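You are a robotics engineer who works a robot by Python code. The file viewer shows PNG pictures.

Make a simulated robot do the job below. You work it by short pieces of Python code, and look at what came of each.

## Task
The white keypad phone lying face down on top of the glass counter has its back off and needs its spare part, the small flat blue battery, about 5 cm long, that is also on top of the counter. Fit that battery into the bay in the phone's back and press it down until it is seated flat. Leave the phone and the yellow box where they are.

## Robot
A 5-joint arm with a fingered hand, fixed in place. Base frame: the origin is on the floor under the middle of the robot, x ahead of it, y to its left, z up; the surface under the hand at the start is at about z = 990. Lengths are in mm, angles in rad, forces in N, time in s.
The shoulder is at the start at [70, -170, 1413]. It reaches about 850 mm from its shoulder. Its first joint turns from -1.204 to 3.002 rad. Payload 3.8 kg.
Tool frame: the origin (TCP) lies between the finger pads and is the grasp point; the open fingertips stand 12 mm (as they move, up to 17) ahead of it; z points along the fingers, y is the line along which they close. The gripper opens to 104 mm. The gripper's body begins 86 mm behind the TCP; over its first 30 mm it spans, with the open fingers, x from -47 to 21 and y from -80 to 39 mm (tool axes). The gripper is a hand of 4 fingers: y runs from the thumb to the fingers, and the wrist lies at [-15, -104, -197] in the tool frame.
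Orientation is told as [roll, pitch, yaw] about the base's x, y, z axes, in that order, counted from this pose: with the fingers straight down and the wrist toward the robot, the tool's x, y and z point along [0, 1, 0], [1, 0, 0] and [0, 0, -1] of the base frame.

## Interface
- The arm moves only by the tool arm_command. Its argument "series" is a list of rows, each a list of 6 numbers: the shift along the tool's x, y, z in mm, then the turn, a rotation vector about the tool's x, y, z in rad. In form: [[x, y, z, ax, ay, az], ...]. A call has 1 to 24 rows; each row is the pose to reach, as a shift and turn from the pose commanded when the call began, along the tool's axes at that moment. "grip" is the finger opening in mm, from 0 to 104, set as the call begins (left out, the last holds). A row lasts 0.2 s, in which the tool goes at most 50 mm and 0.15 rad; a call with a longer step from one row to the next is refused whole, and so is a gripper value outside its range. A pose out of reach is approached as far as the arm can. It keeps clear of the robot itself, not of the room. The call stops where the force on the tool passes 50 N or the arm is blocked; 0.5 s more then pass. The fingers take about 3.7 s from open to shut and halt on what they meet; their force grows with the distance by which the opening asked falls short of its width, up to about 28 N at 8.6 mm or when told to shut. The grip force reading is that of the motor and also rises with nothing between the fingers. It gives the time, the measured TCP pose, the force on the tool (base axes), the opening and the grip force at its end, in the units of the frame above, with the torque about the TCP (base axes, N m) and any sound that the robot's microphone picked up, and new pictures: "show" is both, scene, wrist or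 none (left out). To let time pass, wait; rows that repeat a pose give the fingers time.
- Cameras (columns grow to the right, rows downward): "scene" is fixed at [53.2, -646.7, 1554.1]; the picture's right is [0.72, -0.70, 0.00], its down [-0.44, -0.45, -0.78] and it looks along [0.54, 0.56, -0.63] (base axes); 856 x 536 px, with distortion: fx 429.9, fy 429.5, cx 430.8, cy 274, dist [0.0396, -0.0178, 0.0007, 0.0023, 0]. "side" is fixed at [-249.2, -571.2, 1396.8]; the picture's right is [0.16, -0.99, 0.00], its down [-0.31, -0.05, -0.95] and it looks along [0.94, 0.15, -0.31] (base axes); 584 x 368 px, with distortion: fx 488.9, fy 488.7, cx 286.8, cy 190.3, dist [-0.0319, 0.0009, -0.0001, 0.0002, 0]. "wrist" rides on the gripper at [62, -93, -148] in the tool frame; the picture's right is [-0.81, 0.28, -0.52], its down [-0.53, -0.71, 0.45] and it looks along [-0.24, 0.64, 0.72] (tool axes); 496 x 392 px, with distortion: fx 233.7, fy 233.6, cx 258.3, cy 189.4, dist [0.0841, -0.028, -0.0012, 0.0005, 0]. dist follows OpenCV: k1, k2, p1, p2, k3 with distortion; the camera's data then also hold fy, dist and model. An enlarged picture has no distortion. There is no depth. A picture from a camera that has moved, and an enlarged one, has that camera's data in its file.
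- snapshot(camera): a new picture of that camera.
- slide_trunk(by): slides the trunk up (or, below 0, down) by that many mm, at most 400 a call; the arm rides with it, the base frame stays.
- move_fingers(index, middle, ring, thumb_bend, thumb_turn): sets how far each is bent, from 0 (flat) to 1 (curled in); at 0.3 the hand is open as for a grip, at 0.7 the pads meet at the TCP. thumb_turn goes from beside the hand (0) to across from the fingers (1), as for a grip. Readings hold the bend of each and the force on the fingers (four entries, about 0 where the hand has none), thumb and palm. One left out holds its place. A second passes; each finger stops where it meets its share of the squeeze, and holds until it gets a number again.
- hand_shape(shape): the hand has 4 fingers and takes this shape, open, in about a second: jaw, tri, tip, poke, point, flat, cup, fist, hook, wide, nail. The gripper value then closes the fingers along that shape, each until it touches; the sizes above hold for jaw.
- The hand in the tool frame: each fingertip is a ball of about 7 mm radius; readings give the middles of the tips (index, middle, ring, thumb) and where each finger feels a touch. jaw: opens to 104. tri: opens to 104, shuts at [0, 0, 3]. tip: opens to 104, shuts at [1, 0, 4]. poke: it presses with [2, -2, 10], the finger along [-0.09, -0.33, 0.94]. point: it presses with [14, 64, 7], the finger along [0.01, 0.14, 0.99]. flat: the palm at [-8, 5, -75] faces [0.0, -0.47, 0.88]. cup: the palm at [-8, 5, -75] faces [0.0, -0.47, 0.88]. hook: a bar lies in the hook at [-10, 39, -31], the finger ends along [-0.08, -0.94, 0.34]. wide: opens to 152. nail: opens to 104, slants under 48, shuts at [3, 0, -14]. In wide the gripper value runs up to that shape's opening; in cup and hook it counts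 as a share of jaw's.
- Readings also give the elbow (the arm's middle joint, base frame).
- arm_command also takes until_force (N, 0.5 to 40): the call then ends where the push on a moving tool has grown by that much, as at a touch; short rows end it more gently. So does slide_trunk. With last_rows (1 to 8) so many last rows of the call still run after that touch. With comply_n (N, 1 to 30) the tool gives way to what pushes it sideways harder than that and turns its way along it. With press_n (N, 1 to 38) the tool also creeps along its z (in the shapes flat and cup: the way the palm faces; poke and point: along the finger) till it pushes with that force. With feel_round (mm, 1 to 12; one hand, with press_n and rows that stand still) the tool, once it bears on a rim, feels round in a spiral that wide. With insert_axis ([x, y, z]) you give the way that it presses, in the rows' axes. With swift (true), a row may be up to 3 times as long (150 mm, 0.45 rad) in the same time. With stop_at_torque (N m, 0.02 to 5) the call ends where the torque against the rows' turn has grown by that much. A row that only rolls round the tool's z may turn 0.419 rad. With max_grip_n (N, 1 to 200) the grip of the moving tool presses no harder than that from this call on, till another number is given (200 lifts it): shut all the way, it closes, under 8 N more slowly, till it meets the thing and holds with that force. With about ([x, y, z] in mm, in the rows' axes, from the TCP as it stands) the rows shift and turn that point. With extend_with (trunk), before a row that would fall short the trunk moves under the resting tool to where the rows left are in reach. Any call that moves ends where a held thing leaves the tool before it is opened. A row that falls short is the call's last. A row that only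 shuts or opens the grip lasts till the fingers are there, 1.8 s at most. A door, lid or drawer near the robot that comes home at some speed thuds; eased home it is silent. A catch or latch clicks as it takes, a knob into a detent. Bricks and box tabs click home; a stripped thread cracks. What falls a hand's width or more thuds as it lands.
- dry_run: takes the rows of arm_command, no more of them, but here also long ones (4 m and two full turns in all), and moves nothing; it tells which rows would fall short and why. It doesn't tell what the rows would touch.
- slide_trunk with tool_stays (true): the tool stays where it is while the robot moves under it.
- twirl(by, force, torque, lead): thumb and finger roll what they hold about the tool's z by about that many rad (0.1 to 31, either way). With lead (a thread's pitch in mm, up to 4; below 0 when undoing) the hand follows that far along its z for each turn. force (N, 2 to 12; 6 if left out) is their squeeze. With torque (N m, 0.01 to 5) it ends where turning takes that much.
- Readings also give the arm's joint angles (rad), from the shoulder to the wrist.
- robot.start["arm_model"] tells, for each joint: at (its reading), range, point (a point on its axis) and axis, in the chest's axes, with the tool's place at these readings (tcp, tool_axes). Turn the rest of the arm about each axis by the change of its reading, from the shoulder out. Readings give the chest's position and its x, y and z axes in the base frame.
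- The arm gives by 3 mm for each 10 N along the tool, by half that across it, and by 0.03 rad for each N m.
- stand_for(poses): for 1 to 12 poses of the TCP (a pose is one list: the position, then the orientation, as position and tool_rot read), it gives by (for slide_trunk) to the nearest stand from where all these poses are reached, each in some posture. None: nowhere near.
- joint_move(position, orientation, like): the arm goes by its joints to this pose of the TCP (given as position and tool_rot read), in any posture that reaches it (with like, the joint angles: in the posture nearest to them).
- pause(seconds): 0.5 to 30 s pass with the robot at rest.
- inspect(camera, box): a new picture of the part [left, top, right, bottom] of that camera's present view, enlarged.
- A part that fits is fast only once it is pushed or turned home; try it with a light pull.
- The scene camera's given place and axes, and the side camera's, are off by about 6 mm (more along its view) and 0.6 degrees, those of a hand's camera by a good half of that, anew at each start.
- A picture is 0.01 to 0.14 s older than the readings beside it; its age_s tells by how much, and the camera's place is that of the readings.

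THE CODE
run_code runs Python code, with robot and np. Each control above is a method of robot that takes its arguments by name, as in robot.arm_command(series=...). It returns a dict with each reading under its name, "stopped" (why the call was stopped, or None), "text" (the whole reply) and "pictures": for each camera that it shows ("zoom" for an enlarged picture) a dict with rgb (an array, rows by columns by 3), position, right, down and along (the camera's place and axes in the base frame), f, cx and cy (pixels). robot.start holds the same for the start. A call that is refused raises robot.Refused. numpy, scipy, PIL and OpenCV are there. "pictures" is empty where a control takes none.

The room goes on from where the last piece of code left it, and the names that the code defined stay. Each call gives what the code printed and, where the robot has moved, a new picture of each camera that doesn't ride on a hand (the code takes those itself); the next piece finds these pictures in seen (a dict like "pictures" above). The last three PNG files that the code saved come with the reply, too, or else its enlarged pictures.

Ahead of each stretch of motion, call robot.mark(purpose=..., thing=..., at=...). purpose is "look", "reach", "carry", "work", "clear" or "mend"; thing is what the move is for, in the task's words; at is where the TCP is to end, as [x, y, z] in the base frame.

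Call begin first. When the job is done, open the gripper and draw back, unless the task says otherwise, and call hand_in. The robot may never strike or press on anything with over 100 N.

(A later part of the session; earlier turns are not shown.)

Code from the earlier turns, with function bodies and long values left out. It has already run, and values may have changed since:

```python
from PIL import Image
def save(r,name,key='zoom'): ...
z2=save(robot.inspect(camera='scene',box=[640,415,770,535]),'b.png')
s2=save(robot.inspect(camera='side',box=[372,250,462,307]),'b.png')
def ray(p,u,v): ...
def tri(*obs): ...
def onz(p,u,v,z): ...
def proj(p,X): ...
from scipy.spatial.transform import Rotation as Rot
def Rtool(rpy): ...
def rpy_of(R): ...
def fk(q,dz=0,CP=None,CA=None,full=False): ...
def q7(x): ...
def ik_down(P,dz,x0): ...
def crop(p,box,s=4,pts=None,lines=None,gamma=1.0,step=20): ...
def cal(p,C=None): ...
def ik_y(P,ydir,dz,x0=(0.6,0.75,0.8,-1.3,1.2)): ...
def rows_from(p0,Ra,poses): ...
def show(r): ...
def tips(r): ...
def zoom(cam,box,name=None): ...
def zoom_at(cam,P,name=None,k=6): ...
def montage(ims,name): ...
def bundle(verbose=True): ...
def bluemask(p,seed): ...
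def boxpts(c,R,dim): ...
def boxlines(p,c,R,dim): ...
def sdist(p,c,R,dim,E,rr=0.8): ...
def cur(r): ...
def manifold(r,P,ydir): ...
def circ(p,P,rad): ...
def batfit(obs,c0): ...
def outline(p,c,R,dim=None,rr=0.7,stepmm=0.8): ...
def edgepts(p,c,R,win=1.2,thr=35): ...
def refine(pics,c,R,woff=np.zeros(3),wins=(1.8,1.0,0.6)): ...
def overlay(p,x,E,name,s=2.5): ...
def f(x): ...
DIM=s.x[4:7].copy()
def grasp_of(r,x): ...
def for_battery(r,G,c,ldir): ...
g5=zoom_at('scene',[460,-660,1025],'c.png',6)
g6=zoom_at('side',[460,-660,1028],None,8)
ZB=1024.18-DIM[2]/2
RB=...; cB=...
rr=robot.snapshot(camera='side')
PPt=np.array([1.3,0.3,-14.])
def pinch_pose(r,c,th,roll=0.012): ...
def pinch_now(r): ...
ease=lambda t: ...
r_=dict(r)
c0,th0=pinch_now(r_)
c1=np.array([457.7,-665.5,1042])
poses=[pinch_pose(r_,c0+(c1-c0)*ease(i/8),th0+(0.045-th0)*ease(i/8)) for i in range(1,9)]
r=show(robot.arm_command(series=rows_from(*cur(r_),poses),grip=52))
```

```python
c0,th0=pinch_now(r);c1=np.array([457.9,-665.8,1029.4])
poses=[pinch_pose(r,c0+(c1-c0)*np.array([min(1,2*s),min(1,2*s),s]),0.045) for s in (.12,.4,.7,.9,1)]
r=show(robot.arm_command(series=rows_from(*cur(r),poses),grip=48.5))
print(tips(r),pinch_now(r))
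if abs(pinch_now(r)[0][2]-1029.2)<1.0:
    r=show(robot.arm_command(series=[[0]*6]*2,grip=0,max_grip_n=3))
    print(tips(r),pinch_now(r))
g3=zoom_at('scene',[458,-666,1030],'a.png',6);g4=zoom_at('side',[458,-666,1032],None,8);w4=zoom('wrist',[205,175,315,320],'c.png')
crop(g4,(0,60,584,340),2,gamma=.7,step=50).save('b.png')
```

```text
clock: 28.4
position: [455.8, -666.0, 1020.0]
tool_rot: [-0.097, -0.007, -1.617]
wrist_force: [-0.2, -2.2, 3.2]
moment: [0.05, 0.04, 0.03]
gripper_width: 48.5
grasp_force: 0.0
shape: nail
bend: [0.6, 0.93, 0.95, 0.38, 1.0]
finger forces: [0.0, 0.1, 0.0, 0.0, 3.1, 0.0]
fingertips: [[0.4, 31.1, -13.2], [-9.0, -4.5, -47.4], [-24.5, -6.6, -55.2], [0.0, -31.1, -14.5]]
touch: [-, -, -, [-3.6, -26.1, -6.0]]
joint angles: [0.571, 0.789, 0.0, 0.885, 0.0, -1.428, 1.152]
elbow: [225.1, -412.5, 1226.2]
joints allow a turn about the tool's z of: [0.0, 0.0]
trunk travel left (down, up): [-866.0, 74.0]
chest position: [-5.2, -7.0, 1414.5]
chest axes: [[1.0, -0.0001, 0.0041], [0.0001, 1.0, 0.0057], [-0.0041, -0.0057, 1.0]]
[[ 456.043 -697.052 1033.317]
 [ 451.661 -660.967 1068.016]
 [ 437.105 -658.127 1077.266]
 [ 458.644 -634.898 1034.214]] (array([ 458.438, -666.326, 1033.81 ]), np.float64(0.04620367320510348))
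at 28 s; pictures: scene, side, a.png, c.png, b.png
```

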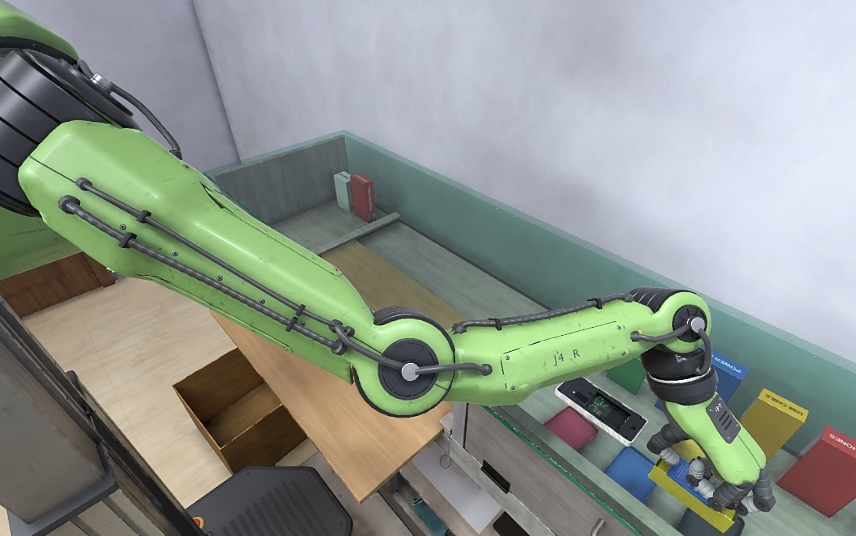

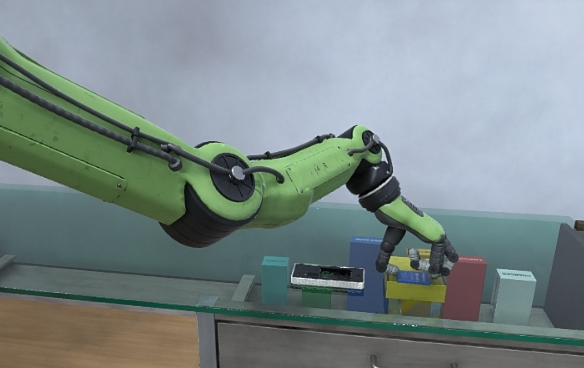

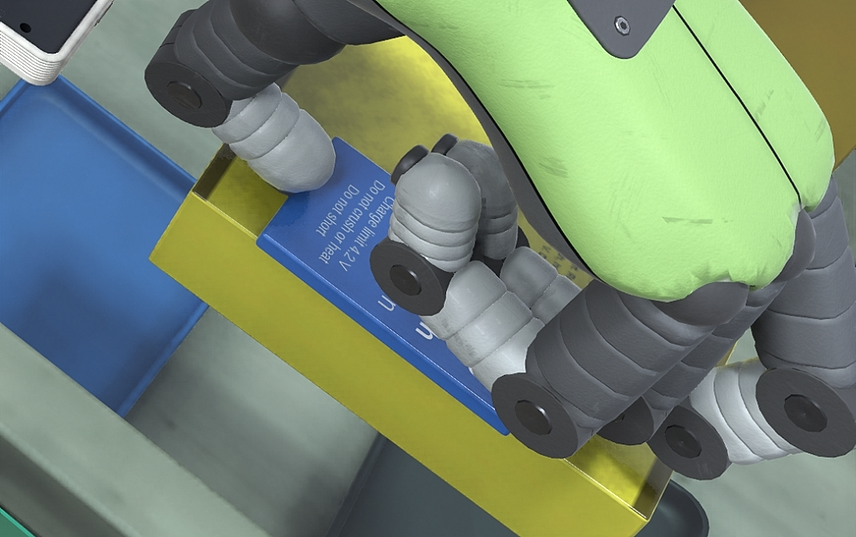

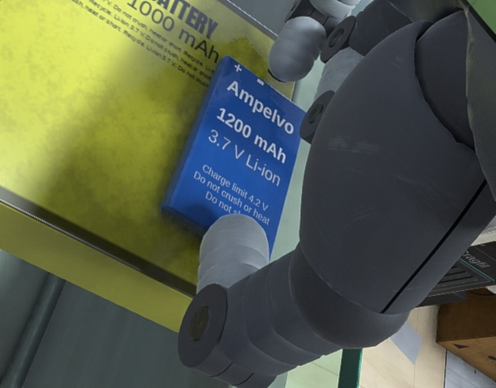

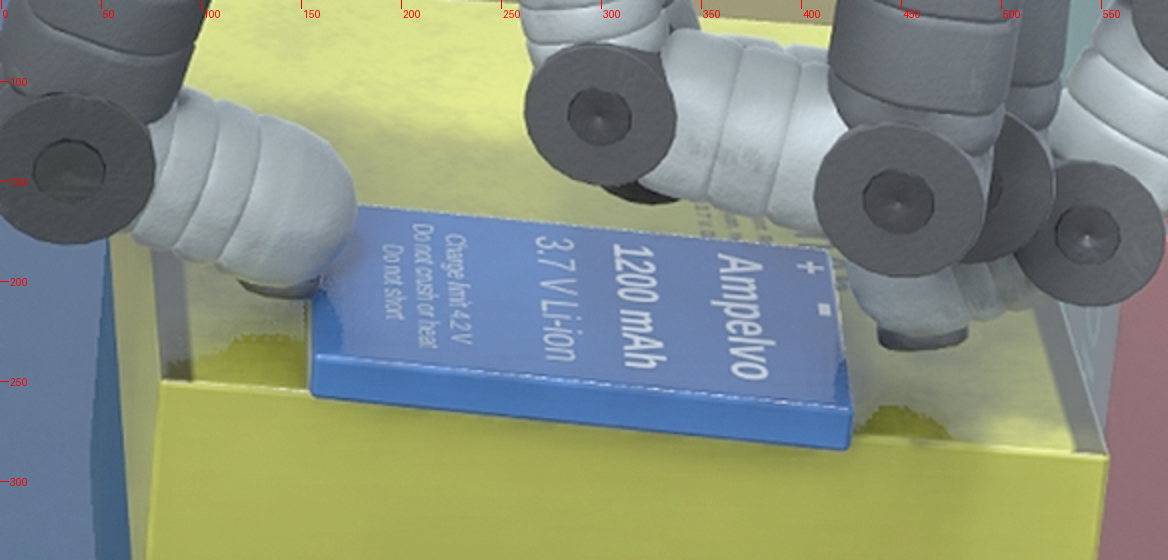

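```python
def shift_rows(r,ds):
    p,R=cur(r);return rows_from(p,R,[manifold(r,p+np.array(d,float),R[:,1]) for d in ds])
print(robot.dry_run(series=[[0]*6])['text'])
r=show(robot.arm_command(series=shift_rows(r,[[0,1,2],[0,2,2],[0,2,1],[0,2,0]])))
print(tips(r),pinch_now(r))
g3=zoom_at('scene',[458,-666,1030],'a.png',6);g4=zoom_at('side',[458,-666,1032],None,8);w4=zoom('wrist',[205,175,315,320],'c.png')
crop(g4,(0,60,584,340),2,gamma=.7,step=50).save('b.png')
```

```text
every row is in reach
fingertips at the last pose, as now bent (base frame): [[457.0, -697.0, 1031.0], [452.0, -661.0, 1065.0], [437.0, -657.0, 1074.0], [459.0, -635.0, 1031.0]]
clock: 29.5
position: [454.1, -663.7, 1016.9]
tool_rot: [-0.1, -0.009, -1.619]
wrist_force: [0.1, -0.5, -1.2]
moment: [0.0, -0.01, 0.01]
gripper_width: 48.8
grasp_force: 0.0
shape: nail
bend: [0.6, 0.93, 0.95, 0.38, 1.0]
finger forces: [0.1, 0.0, 0.0, 0.0, 0.1, 0.0]
fingertips: [[0.4, 31.1, -13.2], [-9.0, -4.5, -47.4], [-24.5, -6.6, -55.2], [0.9, -32.3, -14.3]]
joint angles: [0.557, 0.787, 0.0, 0.904, 0.0, -1.44, 1.161]
elbow: [224.3, -408.6, 1223.1]
joints allow a turn about the tool's z of: [0.0, 0.0]
trunk travel left (down, up): [-866.0, 74.0]
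chest position: [-4.5, -7.5, 1414.4]
chest axes: [[1.0, 0.0, 0.0035], [0.0, 1.0, 0.006], [-0.0035, -0.006, 1.0]]
[[ 454.321 -694.728 1030.273]
 [ 450.12  -658.57  1064.919]
 [ 435.598 -655.683 1074.208]
 [ 457.983 -631.424 1030.747]] (array([ 456.78 , -664.005, 1030.702]), np.float64(0.048203673205103305))
at 29 s; pictures: scene, side, a.png, c.png, b.png
```

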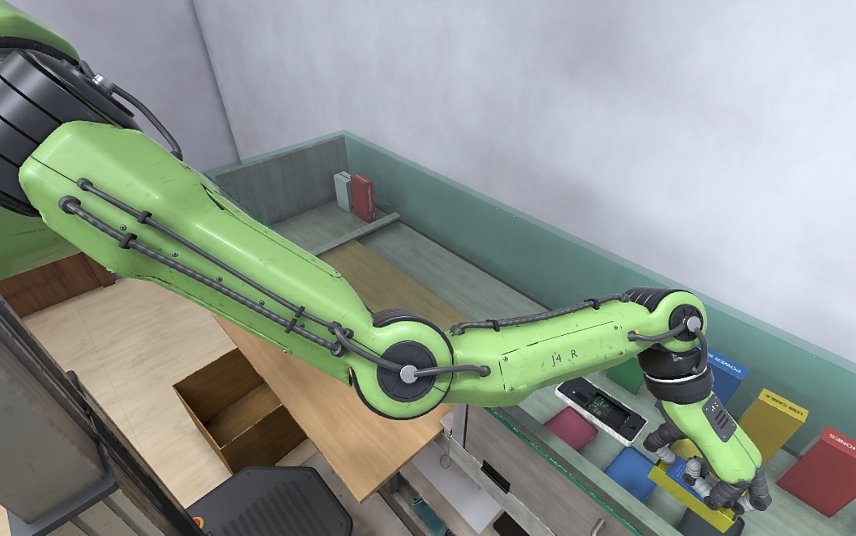

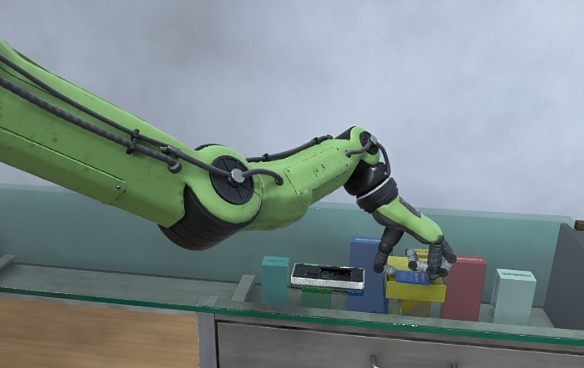

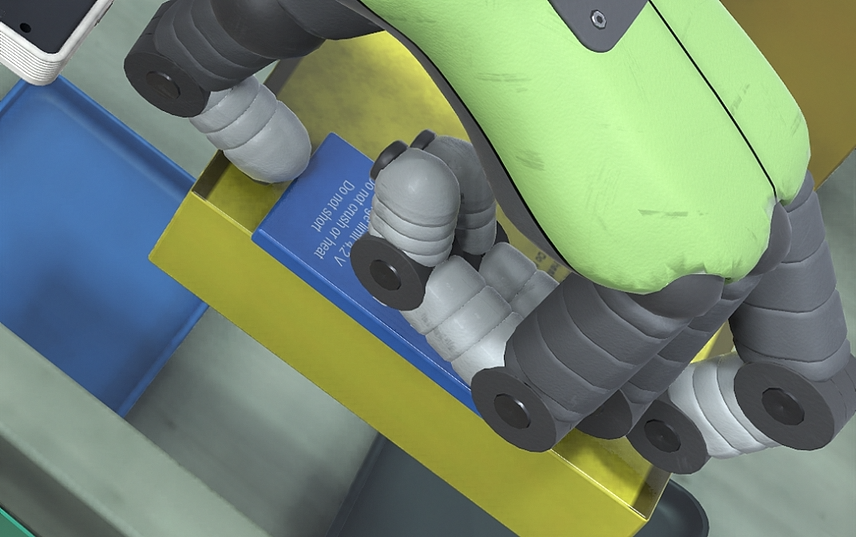

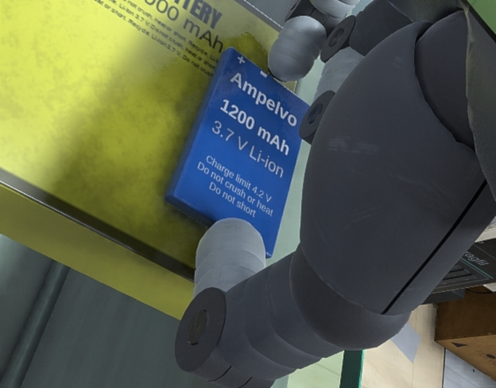

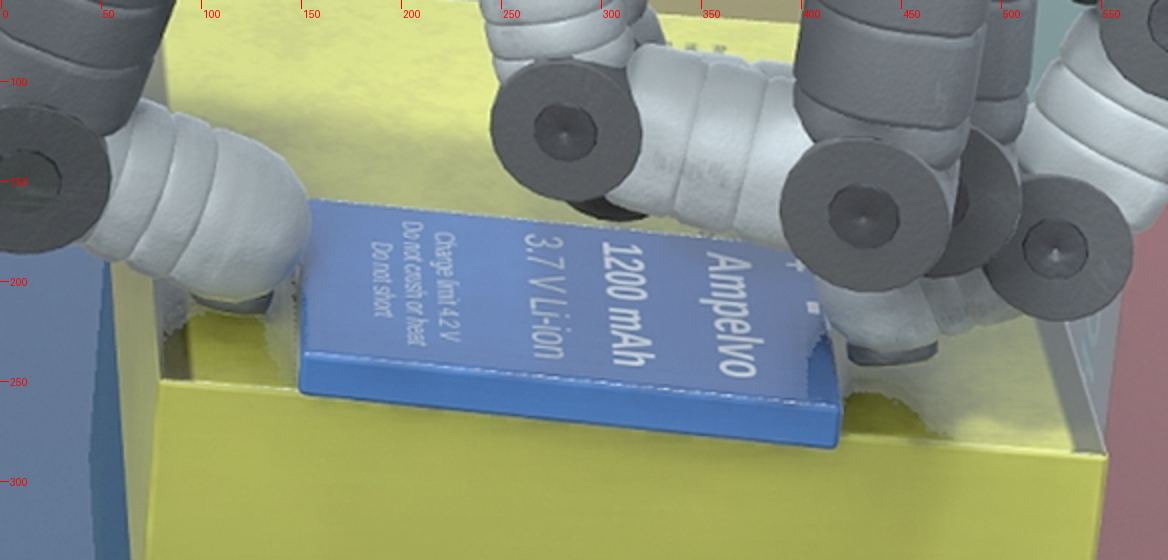

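```python
robot.mark(purpose='mend',thing='blue battery',at=[452,-644,1016])
r=show(robot.arm_command(series=shift_rows(r,[[0,0,-.5],[0,0,-.5]]),grip=0,max_grip_n=3))
print(tips(r),pinch_now(r))
if 42<r['gripper_width']<49 and r['grasp_force']>1:
    c0,th0=pinch_now(r);c1=np.array([450.5,-643.5,c0[2]]);th1=np.radians(27)
    poses=[pinch_pose(r,c0+(c1-c0)*s,th0+(th1-th0)*s,0.009) for s in [0.7*ease(i/7) for i in range(1,8)]]
    rows=rows_from(*cur(r),poses);d=robot.dry_run(series=rows)['text'];print(d)
    if d.startswith('every'):
        r=show(robot.arm_command(series=rows));print(tips(r),pinch_now(r))
g3=zoom_at('scene',[453,-650,1028],'a.png',6);g4=zoom_at('side',[453,-650,1028],None,7);w4=zoom('wrist',[195,175,315,320],'c.png')
crop(g4,(0,60,584,340),2,gamma=.7,step=50).save('b.png')
```

```text
clock: 30.8
position: [454.2, -663.5, 1017.0]
tool_rot: [-0.098, -0.01, -1.617]
wrist_force: [-0.1, 0.3, 1.4]
moment: [-0.02, 0.04, 0.04]
gripper_width: 44.1
grasp_force: 3.2
shape: nail
bend: [0.61, 0.96, 0.98, 0.4, 1.0]
finger forces: [4.1, 0.0, 0.0, 0.1, 4.3, 0.0]
fingertips: [[1.1, 30.1, -13.6], [-9.1, -4.3, -52.1], [-25.5, -7.2, -59.8], [0.4, -30.5, -14.2]]
touch: [[-4.4, 25.9, -6.7], -, -, [-1.8, -25.1, -6.4]]
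joint angles: [0.559, 0.787, 0.0, 0.904, 0.0, -1.438, 1.161]
elbow: [224.3, -408.6, 1223.1]
joints allow a turn about the tool's z of: [0.0, 0.0]
trunk travel left (down, up): [-866.0, 74.0]
chest position: [-4.7, -7.0, 1414.4]
chest axes: [[1.0, 0.0, 0.0037], [0.0, 1.0, 0.0056], [-0.0037, -0.0056, 1.0]]
[[ 455.239 -693.544 1030.727]
 [ 450.468 -658.495 1069.695]
 [ 435.055 -654.787 1078.933]
 [ 457.401 -632.976 1030.787]] (array([ 456.853, -663.785, 1030.808]), np.float64(0.046203673205103546))
every row is in reach
fingertips at the last pose, as now bent (base frame): [[444.0, -678.0, 1030.0], [445.0, -641.0, 1068.0], [430.0, -633.0, 1075.0], [465.0, -621.0, 1030.0]]
clock: 32.5
position: [453.1, -649.6, 1017.5]
tool_rot: [0.053, -0.003, -1.919]
wrist_force: [-0.6, -1.0, 3.2]
moment: [-0.02, 0.01, 0.01]
gripper_width: 44.6
grasp_force: 2.8
shape: nail
bend: [0.61, 0.97, 0.99, 0.41, 1.0]
finger forces: [5.7, 0.1, 0.0, 0.0, 4.2, 0.0]
fingertips: [[0.6, 29.7, -14.7], [-9.3, -4.2, -53.1], [-25.3, -5.9, -61.1], [0.7, -29.7, -14.6]]
touch: [[-2.7, 25.5, -8.1], -, -, [-3.4, -24.8, -6.9]]
joint angles: [0.52, 0.775, 0.0, 0.977, 0.0, -1.55, 1.518]
elbow: [215.3, -407.5, 1218.0]
joints allow a turn about the tool's z of: [0.0, 0.0]
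trunk travel left (down, up): [-866.0, 74.0]
chest position: [-5.0, -8.1, 1415.0]
chest axes: [[1.0, -0.0001, 0.0041], [0.0001, 1.0, 0.0054], [-0.0041, -0.0054, 1.0]]
[[ 442.812 -677.415 1032.3  ]
 [ 443.213 -641.375 1070.02 ]
 [ 428.383 -634.161 1077.156]
 [ 463.179 -621.616 1032.027]] (array([ 453.535, -650.032, 1031.55 ]), np.float64(0.3482036732051035))
at 33 s; pictures: scene, side, a.png, c.png, b.png
```

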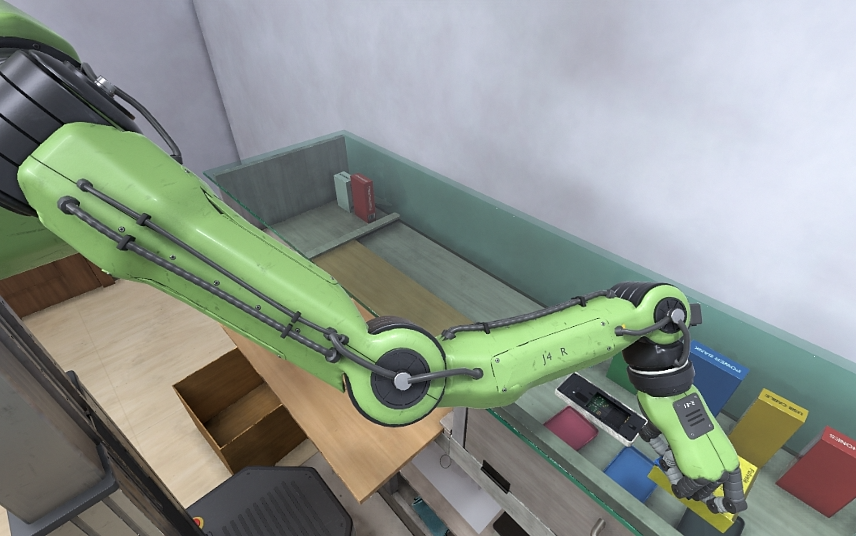

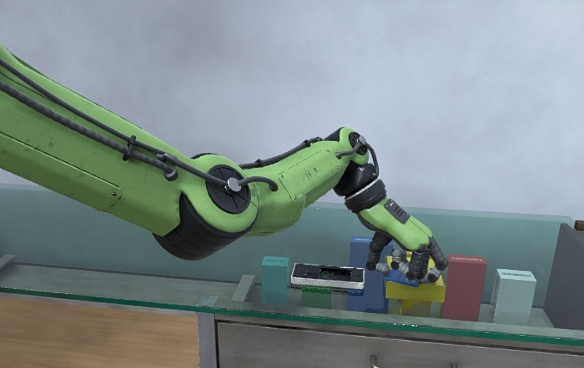

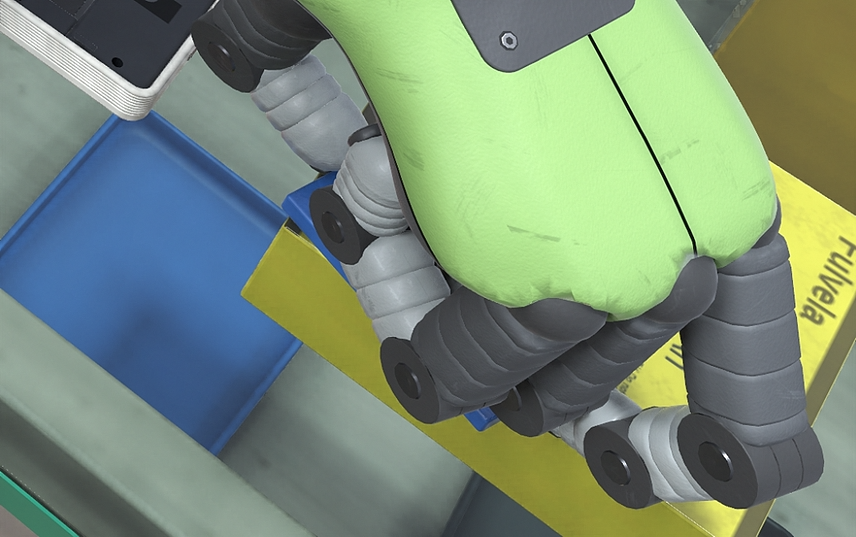

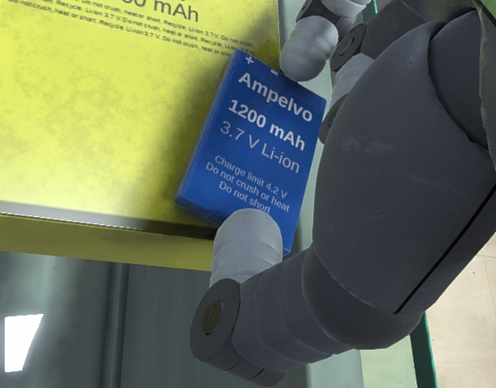

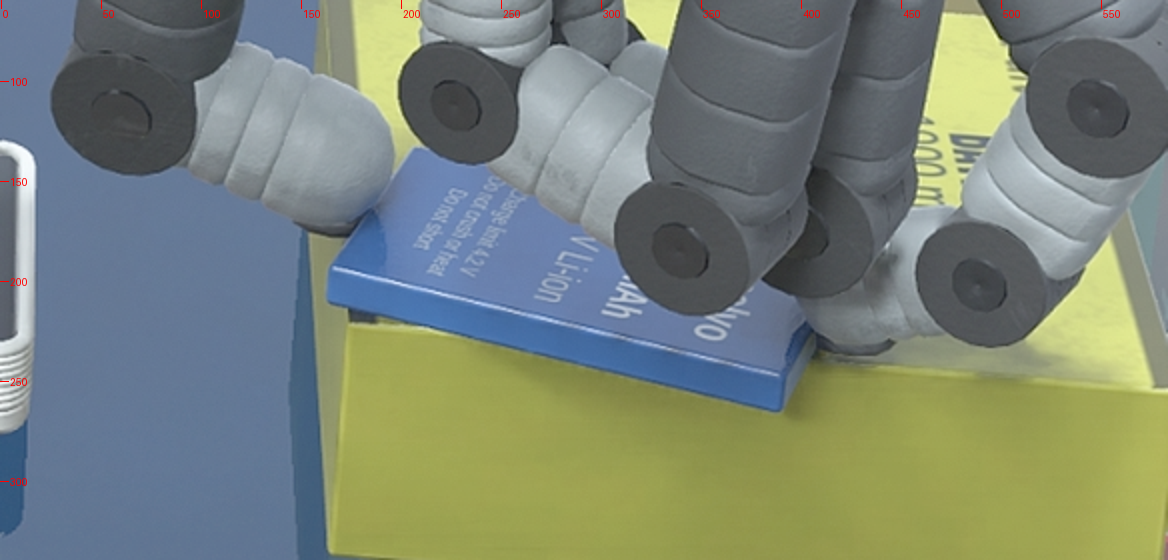

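```python
print('box NL',onz(cal(g3),283,225,ZB),onz(cal(g4),174,221,ZB),'bottom',onz(cal(g3),241,294,992),onz(cal(z2),179,279,992),'edge',onz(cal(g3),712,533,ZB),onz(cal(g4),570,254,ZB))
cB,RB=batfit([(g4,'FL',205,132),(g4,'NL',163.5,191),(g4,'NLb',163,210),(g4,'NR',391,245),(g4,'NRb',390,265),(g3,'NLb',280,206),(g3,'NRb',481,432)],[453,-650,1024])
xB,Es=refine([g3,g4],cB,RB)
overlay(g4,xB,Es[1],'b.png')
```

```text
box NL [ 444.787 -624.855 1021.821] [ 444.052 -624.867 1021.821] bottom [ 445.131 -625.1    992.   ] [ 445.274 -625.585  992.   ] edge [ 444.968 -708.717 1021.821] [ 443.363 -709.557 1021.821]
pose [ 455.463 -651.699 1024.282    0.002    0.011   -0.327] res [ 0.073  0.012  0.092  0.196 -0.137 -0.092  0.424  0.22   0.202 -0.201
 -0.066 -0.111 -0.253 -0.239]
pose [ 455.55  -651.71  1023.679    0.008    0.015   -0.331    0.       0.
    0.   ] n [57, 99] med 0.035933861564277074
at 33 s; pictures: b.png
```

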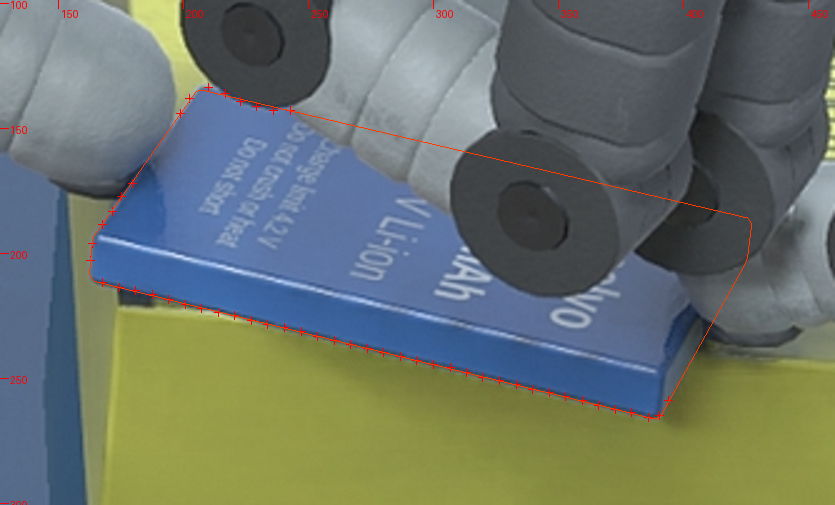

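```python
c0,th0=pinch_now(r)
poses=[pinch_pose(r,c0+np.array([-4.0*s,8.7*s,0.7*min(1,3*s)]),th0+0.145*s,0.004) for s in [ease(i/5) for i in range(1,6)]]
rows=rows_from(*cur(r),poses);d=robot.dry_run(series=rows)['text'];print(d)
if d.startswith('every'):
    r=show(robot.arm_command(series=rows));print(tips(r),pinch_now(r))
g3=zoom_at('scene',[450,-645,1028],'a.png',6);g4=zoom_at('side',[450,-645,1028],None,7);w4=zoom('wrist',[195,175,315,320],'c.png')
crop(g4,(0,60,584,340),2,gamma=.7,step=50).save('b.png')
xB,Es=refine([g3,g4],np.array([451,-643,1024.2]),Rot.from_euler('z',-.475).as_matrix(),wins=(3,2,1,.6))
```

```text
every row is in reach
fingertips at the last pose, as now bent (base frame): [[436.0, -667.0, 1032.0], [439.0, -630.0, 1068.0], [425.0, -620.0, 1074.0], [465.0, -614.0, 1032.0]]
clock: 33.8
position: [450.9, -641.9, 1018.4]
tool_rot: [0.147, -0.012, -2.063]
wrist_force: [0.1, -0.9, 2.8]
moment: [0.03, 0.01, -0.02]
gripper_width: 44.5
grasp_force: 2.7
shape: nail
bend: [0.61, 0.97, 0.99, 0.41, 1.0]
finger forces: [4.3, 0.0, 0.1, 0.0, 4.1, 0.1]
fingertips: [[0.9, 30.1, -13.7], [-9.3, -4.2, -53.1], [-25.3, -5.9, -61.1], [0.7, -29.7, -14.6]]
touch: [[-2.4, 26.0, -7.6], -, -, [-1.9, -24.7, -7.3]]
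joint angles: [0.466, 0.773, 0.0, 1.063, 0.0, -1.609, 1.723]
elbow: [205.9, -405.6, 1207.0]
joints allow a turn about the tool's z of: [0.0, 0.0]
trunk travel left (down, up): [-866.0, 74.0]
chest position: [-4.6, -8.6, 1414.9]
chest axes: [[1.0, 0.0, 0.0038], [0.0, 1.0, 0.0058], [-0.0038, -0.0058, 1.0]]
[[ 435.77  -667.753 1032.444]
 [ 438.213 -629.635 1069.511]
 [ 424.066 -620.044 1075.06 ]
 [ 463.742 -614.89  1032.588]] (array([ 450.164, -641.655, 1032.442]), np.float64(0.49220367320510366))
pose [ 452.064 -644.446 1023.931    0.003   -0.004   -0.488    0.       0.
    0.   ] n [15, 65] med 0.015681093590558387
at 34 s; pictures: scene, side, a.png, c.png, b.png
```

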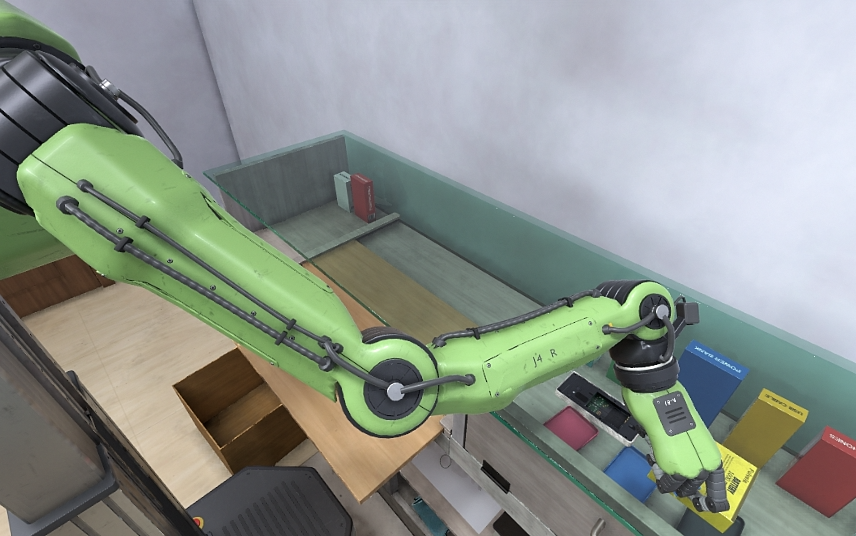

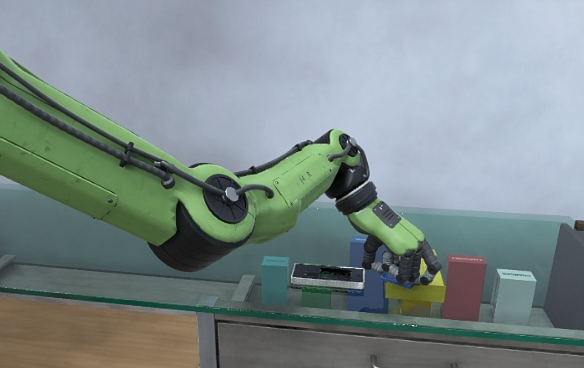

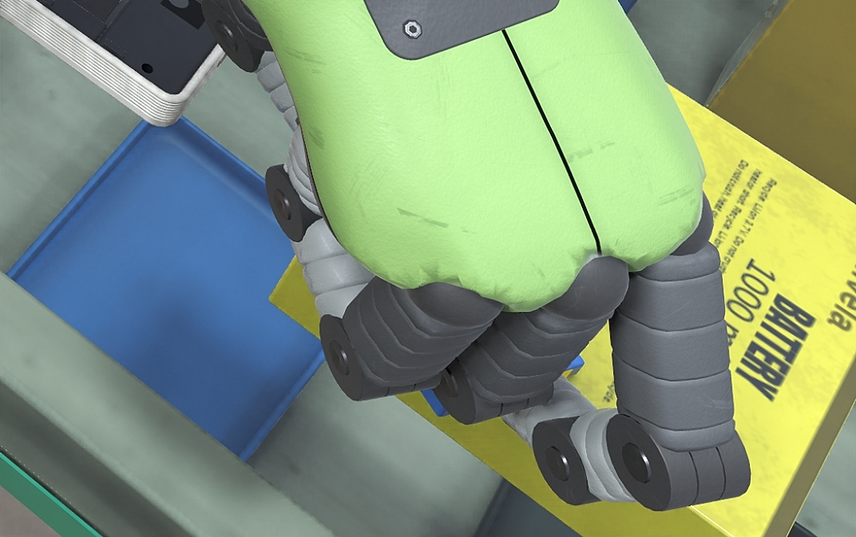

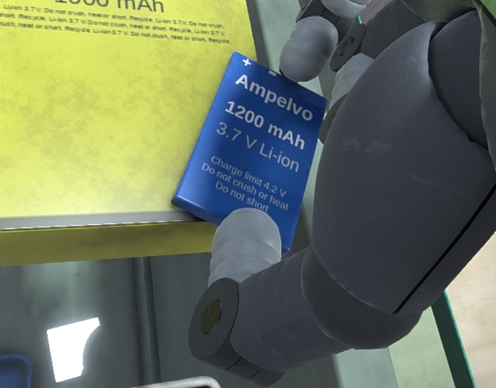

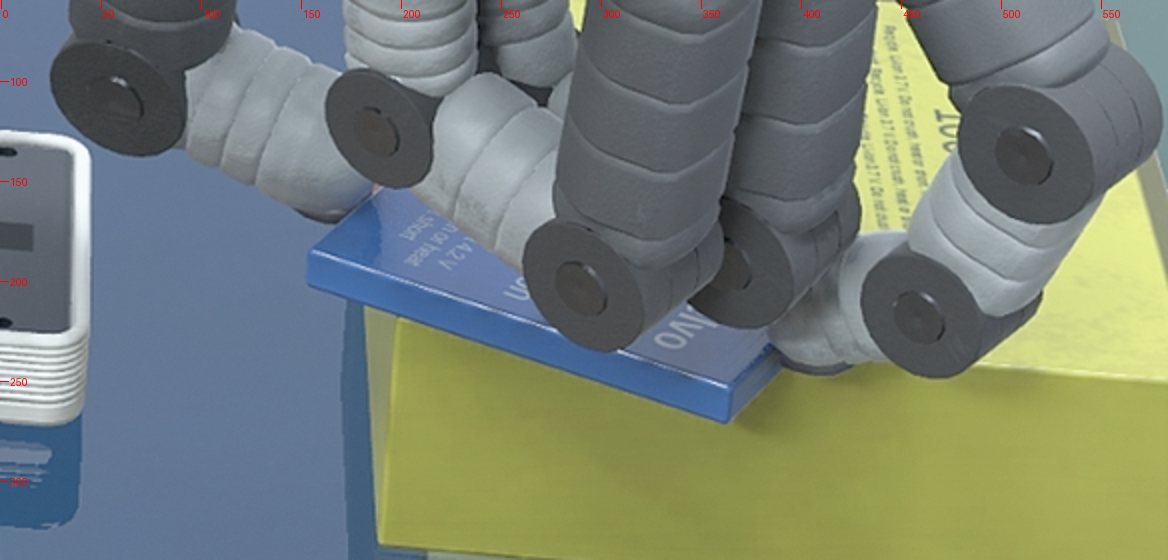

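```python
robot.mark(purpose='reach',thing='blue battery',at=[453,-643,1012])
n=np.array([0.883,-0.469,0]);zu=np.array([0,0,1.])
r=show(robot.arm_command(series=shift_rows(r,[.5*zu,.5*zu,.5*zu,1.0*n-0.5*zu,2.2*n-2.5*zu,2.5*n-4*zu,2.5*n-4.6*zu]),grip=55))
print(tips(r),pinch_now(r))
g3=zoom_at('scene',[450,-645,1028],'a.png',6);g4=zoom_at('side',[450,-645,1028],None,7);w4=zoom('wrist',[195,175,315,320],'c.png')
crop(g4,(0,60,584,340),2,gamma=.7,step=50).save('b.png')
```

```text
clock: 36.1
position: [455.2, -643.5, 1013.1]
tool_rot: [0.169, -0.004, -2.063]
wrist_force: [0.0, -0.9, 1.4]
moment: [0.02, -0.02, 0.01]
gripper_width: 55.0
grasp_force: 0.2
shape: nail
bend: [0.55, 0.93, 0.95, 0.38, 1.0]
finger forces: [0.1, 0.0, 0.0, 0.1, 0.0, 0.1]
fingertips: [[-0.1, 34.4, -8.9], [-8.1, -3.9, -47.7], [-25.1, -7.4, -56.1], [0.1, -34.9, -8.9]]
joint angles: [0.459, 0.768, 0.0, 1.059, 0.0, -1.58, 1.742]
elbow: [203.9, -408.6, 1205.4]
joints allow a turn about the tool's z of: [0.0, 0.0]
trunk travel left (down, up): [-866.0, 74.0]
chest position: [-4.4, -8.8, 1414.4]
chest axes: [[1.0, -0.0001, 0.0036], [0.0, 1.0, 0.0059], [-0.0036, -0.0059, 1.0]]
[[ 437.554 -673.031 1021.994]
 [ 443.022 -632.337 1058.742]
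 [ 428.672 -620.647 1064.149]
 [ 470.477 -612.051 1021.75 ]] (array([ 454.139, -643.208, 1027.12 ]), np.float64(0.4922036732051035))
at 36 s; pictures: scene, side, a.png, c.png, b.png
```

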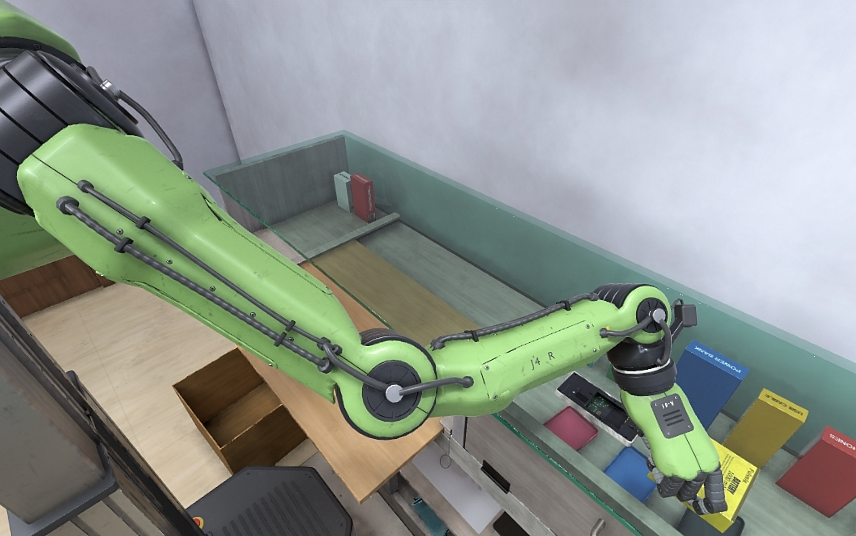

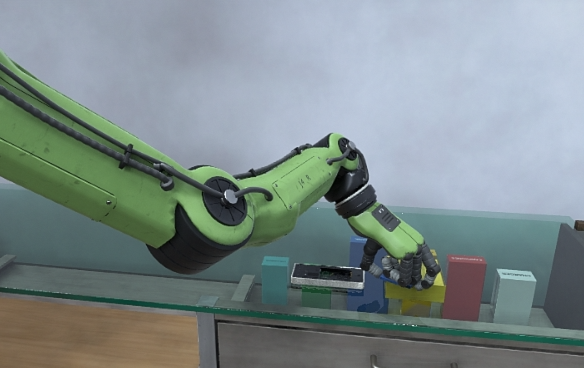

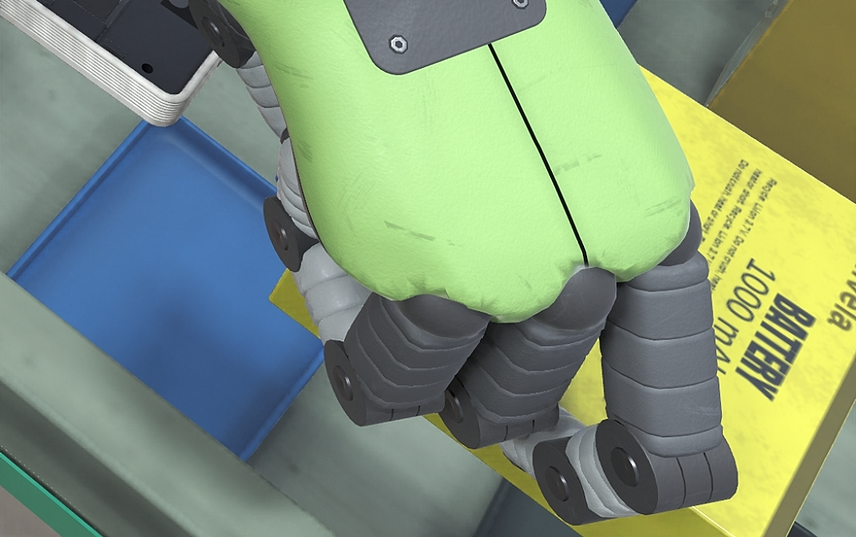

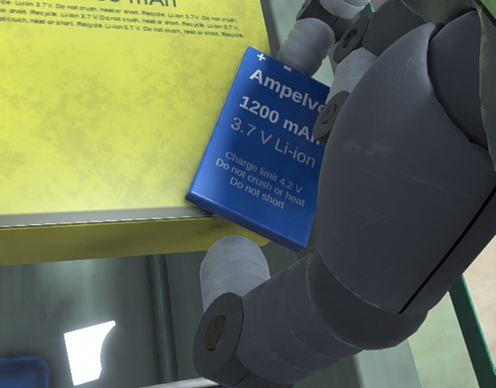

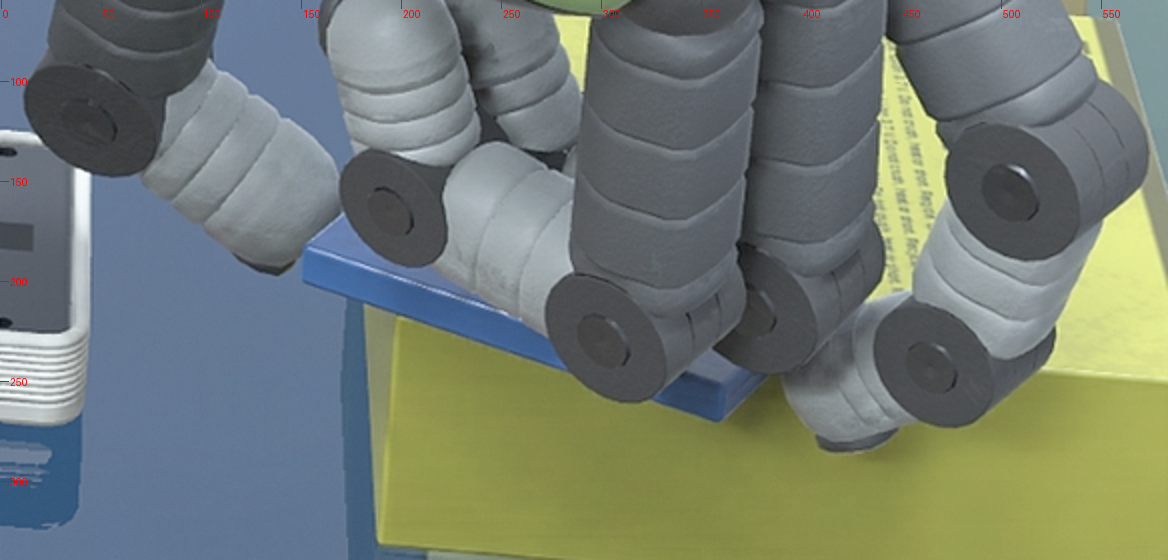

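```python
cB,RB=batfit([(g4,'NL',151.5,183),(g4,'NLb',151,202),(g4,'NR',361,251),(g4,'NRb',360,271)],[452,-644,1024])
nl=onz(cal(g4),151,202,ZB);nr=onz(cal(g4),360,271,ZB);print(nl,nr,np.linalg.norm(nl-nr))
u=(nr-nl)/np.linalg.norm(nr-nl);n=np.array([-u[1],u[0],0]);cb=(nl+nr)/2+n*DIM[0]/2+[0,0,DIM[2]/2];print(cb,u,n)
zt=ZB+DIM[2]
W={k:onz(cal(w4),*uv,zt) for k,uv in dict(FR=(251,46),FL=(191,190),NL=(308,242)).items()};print(W);cw=(W['FR']+W['NL'])/2
for nm,uv,sv_ in (('thumb',(235,268),(138,162)),('index',(298,63),(422,250))):
    a=onz(cal(w4),*uv,1022);print(nm,(a-cw)@u,(a-cw)@n)
    wv=dict(cal(w4));wv['position']=wv['position']+np.r_[(cb-cw)[:2],0]
    t,e=tri((wv,*uv),(cal(g4),*sv_));print(t,e,(t-cb)@u,(t-cb)@n)
```

```text
pose [ 415.165 -642.217 1043.033   -0.059    0.064   -0.619] res [ 0.008 -0.009 -0.008  0.009 -0.009  0.008  0.009 -0.008]
[ 449.355 -614.226 1021.821] [ 425.707 -658.35  1021.821] 50.06113134038766
[ 452.113 -644.103 1024.18 ] [-0.472 -0.881  0.   ] [ 0.881 -0.472  0.   ]
{'FR': array([ 451.847, -674.392, 1026.539]), 'FL': array([ 475.983, -630.915, 1026.539]), 'NL': array([ 446.847, -616.155, 1026.539])}
thumb -36.599894162572355 -1.0711846554873934
[ 468.301 -611.596 1021.634] [0.17180414082765288, 0.17180414082779044] -36.29832643005332 -1.086631569043937
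index 30.688343754522688 -0.41719683970423954
[ 436.909 -671.979 1021.631] [0.6802147275995556, 0.6802147275994346] 31.75248962376319 -0.23282478673825696
at 36 s; pictures: none, as the robot has not moved
```

```python
r=show(robot.arm_command(series=shift_rows(r,[1.5*u-.4*zu]*3),grip=0,max_grip_n=3))
print(tips(r),pinch_now(r))
g4=zoom_at('side',[450,-645,1028],None,7);w4=zoom('wrist',[195,175,315,320],'c.png')
crop(g4,(0,60,584,340),2,gamma=.7,step=50).save('b.png')
```

```text
clock: 37.2
position: [453.8, -643.2, 1012.5]
tool_rot: [0.168, -0.006, -2.062]
wrist_force: [-0.2, -0.9, 0.2]
mean force: [0.01, 0.03, -0.11]
moment: [-0.01, -0.02, 0.02]
gripper_width: 49.4
grasp_force: 2.8
shape: nail
bend: [0.6, 0.96, 0.98, 0.38, 1.0]
finger forces: [2.3, 0.0, 0.1, 0.0, 2.4, 0.0]
fingertips: [[1.0, 30.7, -12.6], [-8.5, -4.0, -51.9], [-24.3, -5.5, -58.6], [1.3, -32.4, -13.2]]
touch: [[1.1, 24.5, -13.8], -, -, [1.2, -26.2, -12.7]]
joint angles: [0.457, 0.77, 0.0, 1.058, 0.0, -1.58, 1.742]
elbow: [206.2, -407.5, 1206.7]
joints allow a turn about the tool's z of: [0.0, 0.0]
trunk travel left (down, up): [-866.0, 74.0]
chest position: [-4.4, -8.8, 1414.4]
chest axes: [[1.0, 0.0, 0.0036], [0.0, 1.0, 0.006], [-0.0036, -0.006, 1.0]]
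[[ 438.367 -669.674 1025.274]
 [ 440.786 -631.363 1062.223]
 [ 426.781 -622.144 1066.178]
 [ 468.304 -614.125 1025.537]] (array([ 452.764, -642.891, 1026.522]), np.float64(0.49120367320510305))
at 37 s; pictures: scene, side, c.png, b.png
```

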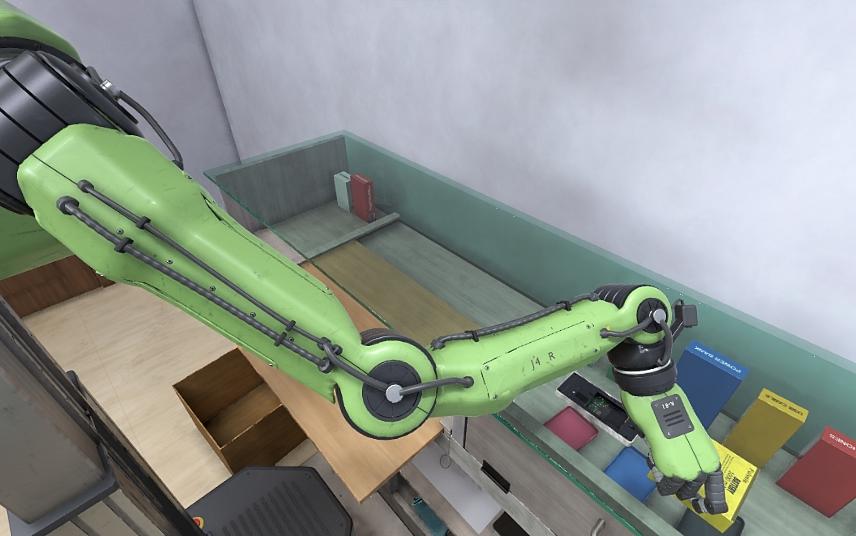

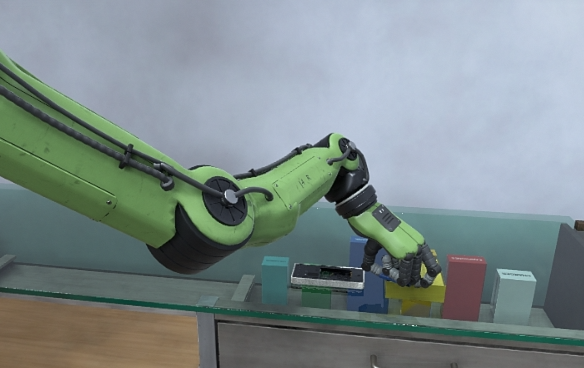

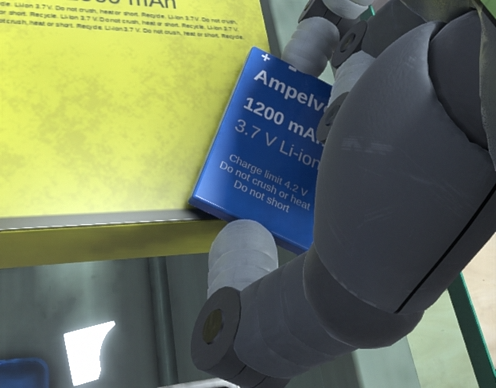

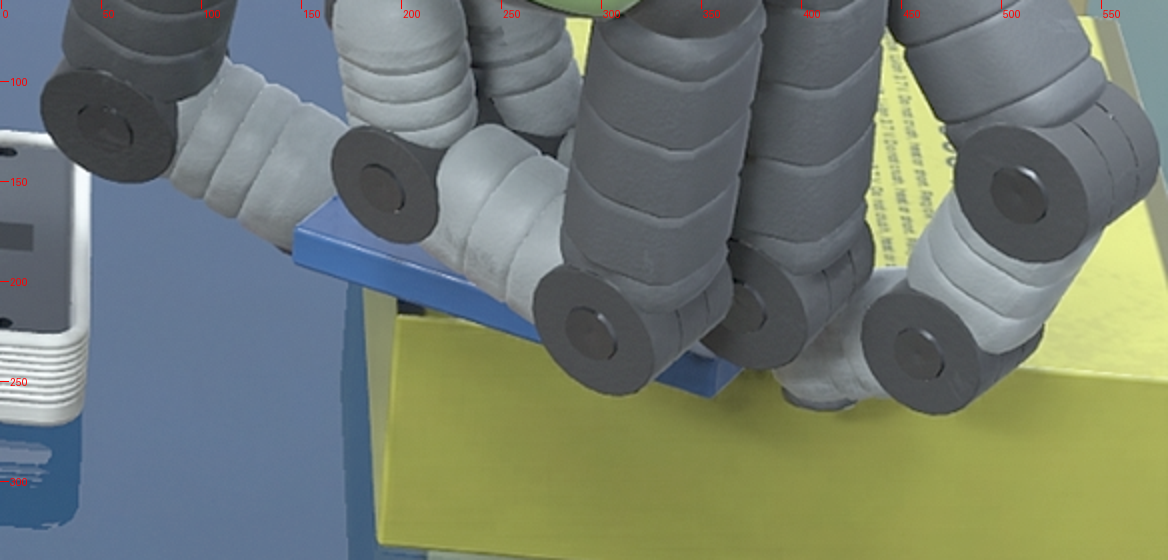

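```python
robot.mark(purpose='carry',thing='blue battery',at=[489,-543,1000])
c0,th0=pinch_now(r)
poses=[pinch_pose(r,c0+d,th0-t,0.006) for d,t in (([0,0,1.5],0),([0,0,5],0),([.3,0,9.5],0.01),([2,0,13],0.05),([4,0,15],0.11),([5,0,15.5],0.15))]
r=show(robot.arm_command(series=rows_from(*cur(r),poses)))
print(tips(r),pinch_now(r))
g3=zoom_at('scene',[457,-643,1040],'a.png',6);g4=zoom_at('side',[457,-643,1040],None,7);w4=zoom('wrist',[195,175,315,320],'c.png')
crop(g4,(0,60,584,340),2,gamma=.7,step=50).save('b.png')
```

```text
clock: 38.8
position: [456.6, -642.7, 1027.8]
tool_rot: [0.043, -0.009, -1.911]
wrist_force: [0.3, 0.3, -0.2]
moment: [-0.02, -0.05, -0.01]
gripper_width: 49.8
grasp_force: 3.7
shape: nail
bend: [0.6, 0.97, 0.98, 0.38, 1.0]
finger forces: [2.2, 0.1, 0.0, 0.0, 2.3, 0.1]
fingertips: [[1.0, 30.7, -12.6], [-9.3, -4.4, -52.9], [-25.0, -6.5, -60.1], [1.3, -32.4, -13.2]]
touch: [[0.7, 25.5, -13.6], -, -, [0.7, -27.0, -13.4]]
joint angles: [0.517, 0.777, 0.0, 1.028, 0.0, -1.599, 1.508]
elbow: [216.4, -407.3, 1216.5]
joints allow a turn about the tool's z of: [0.0, 0.0]
trunk travel left (down, up): [-866.0, 74.0]
chest position: [-4.3, -8.8, 1414.4]
chest axes: [[1.0, 0.0, 0.0035], [0.0, 1.0, 0.0059], [-0.0035, -0.0059, 1.0]]
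[[ 446.826 -671.685 1040.707]
 [ 447.323 -634.248 1080.21 ]
 [ 432.965 -626.876 1086.709]
 [ 468.14  -612.29  1040.752]] (array([ 457.199, -643.096, 1041.845]), np.float64(0.34020367320510336))
at 39 s; pictures: scene, side, a.png, c.png, b.png
```

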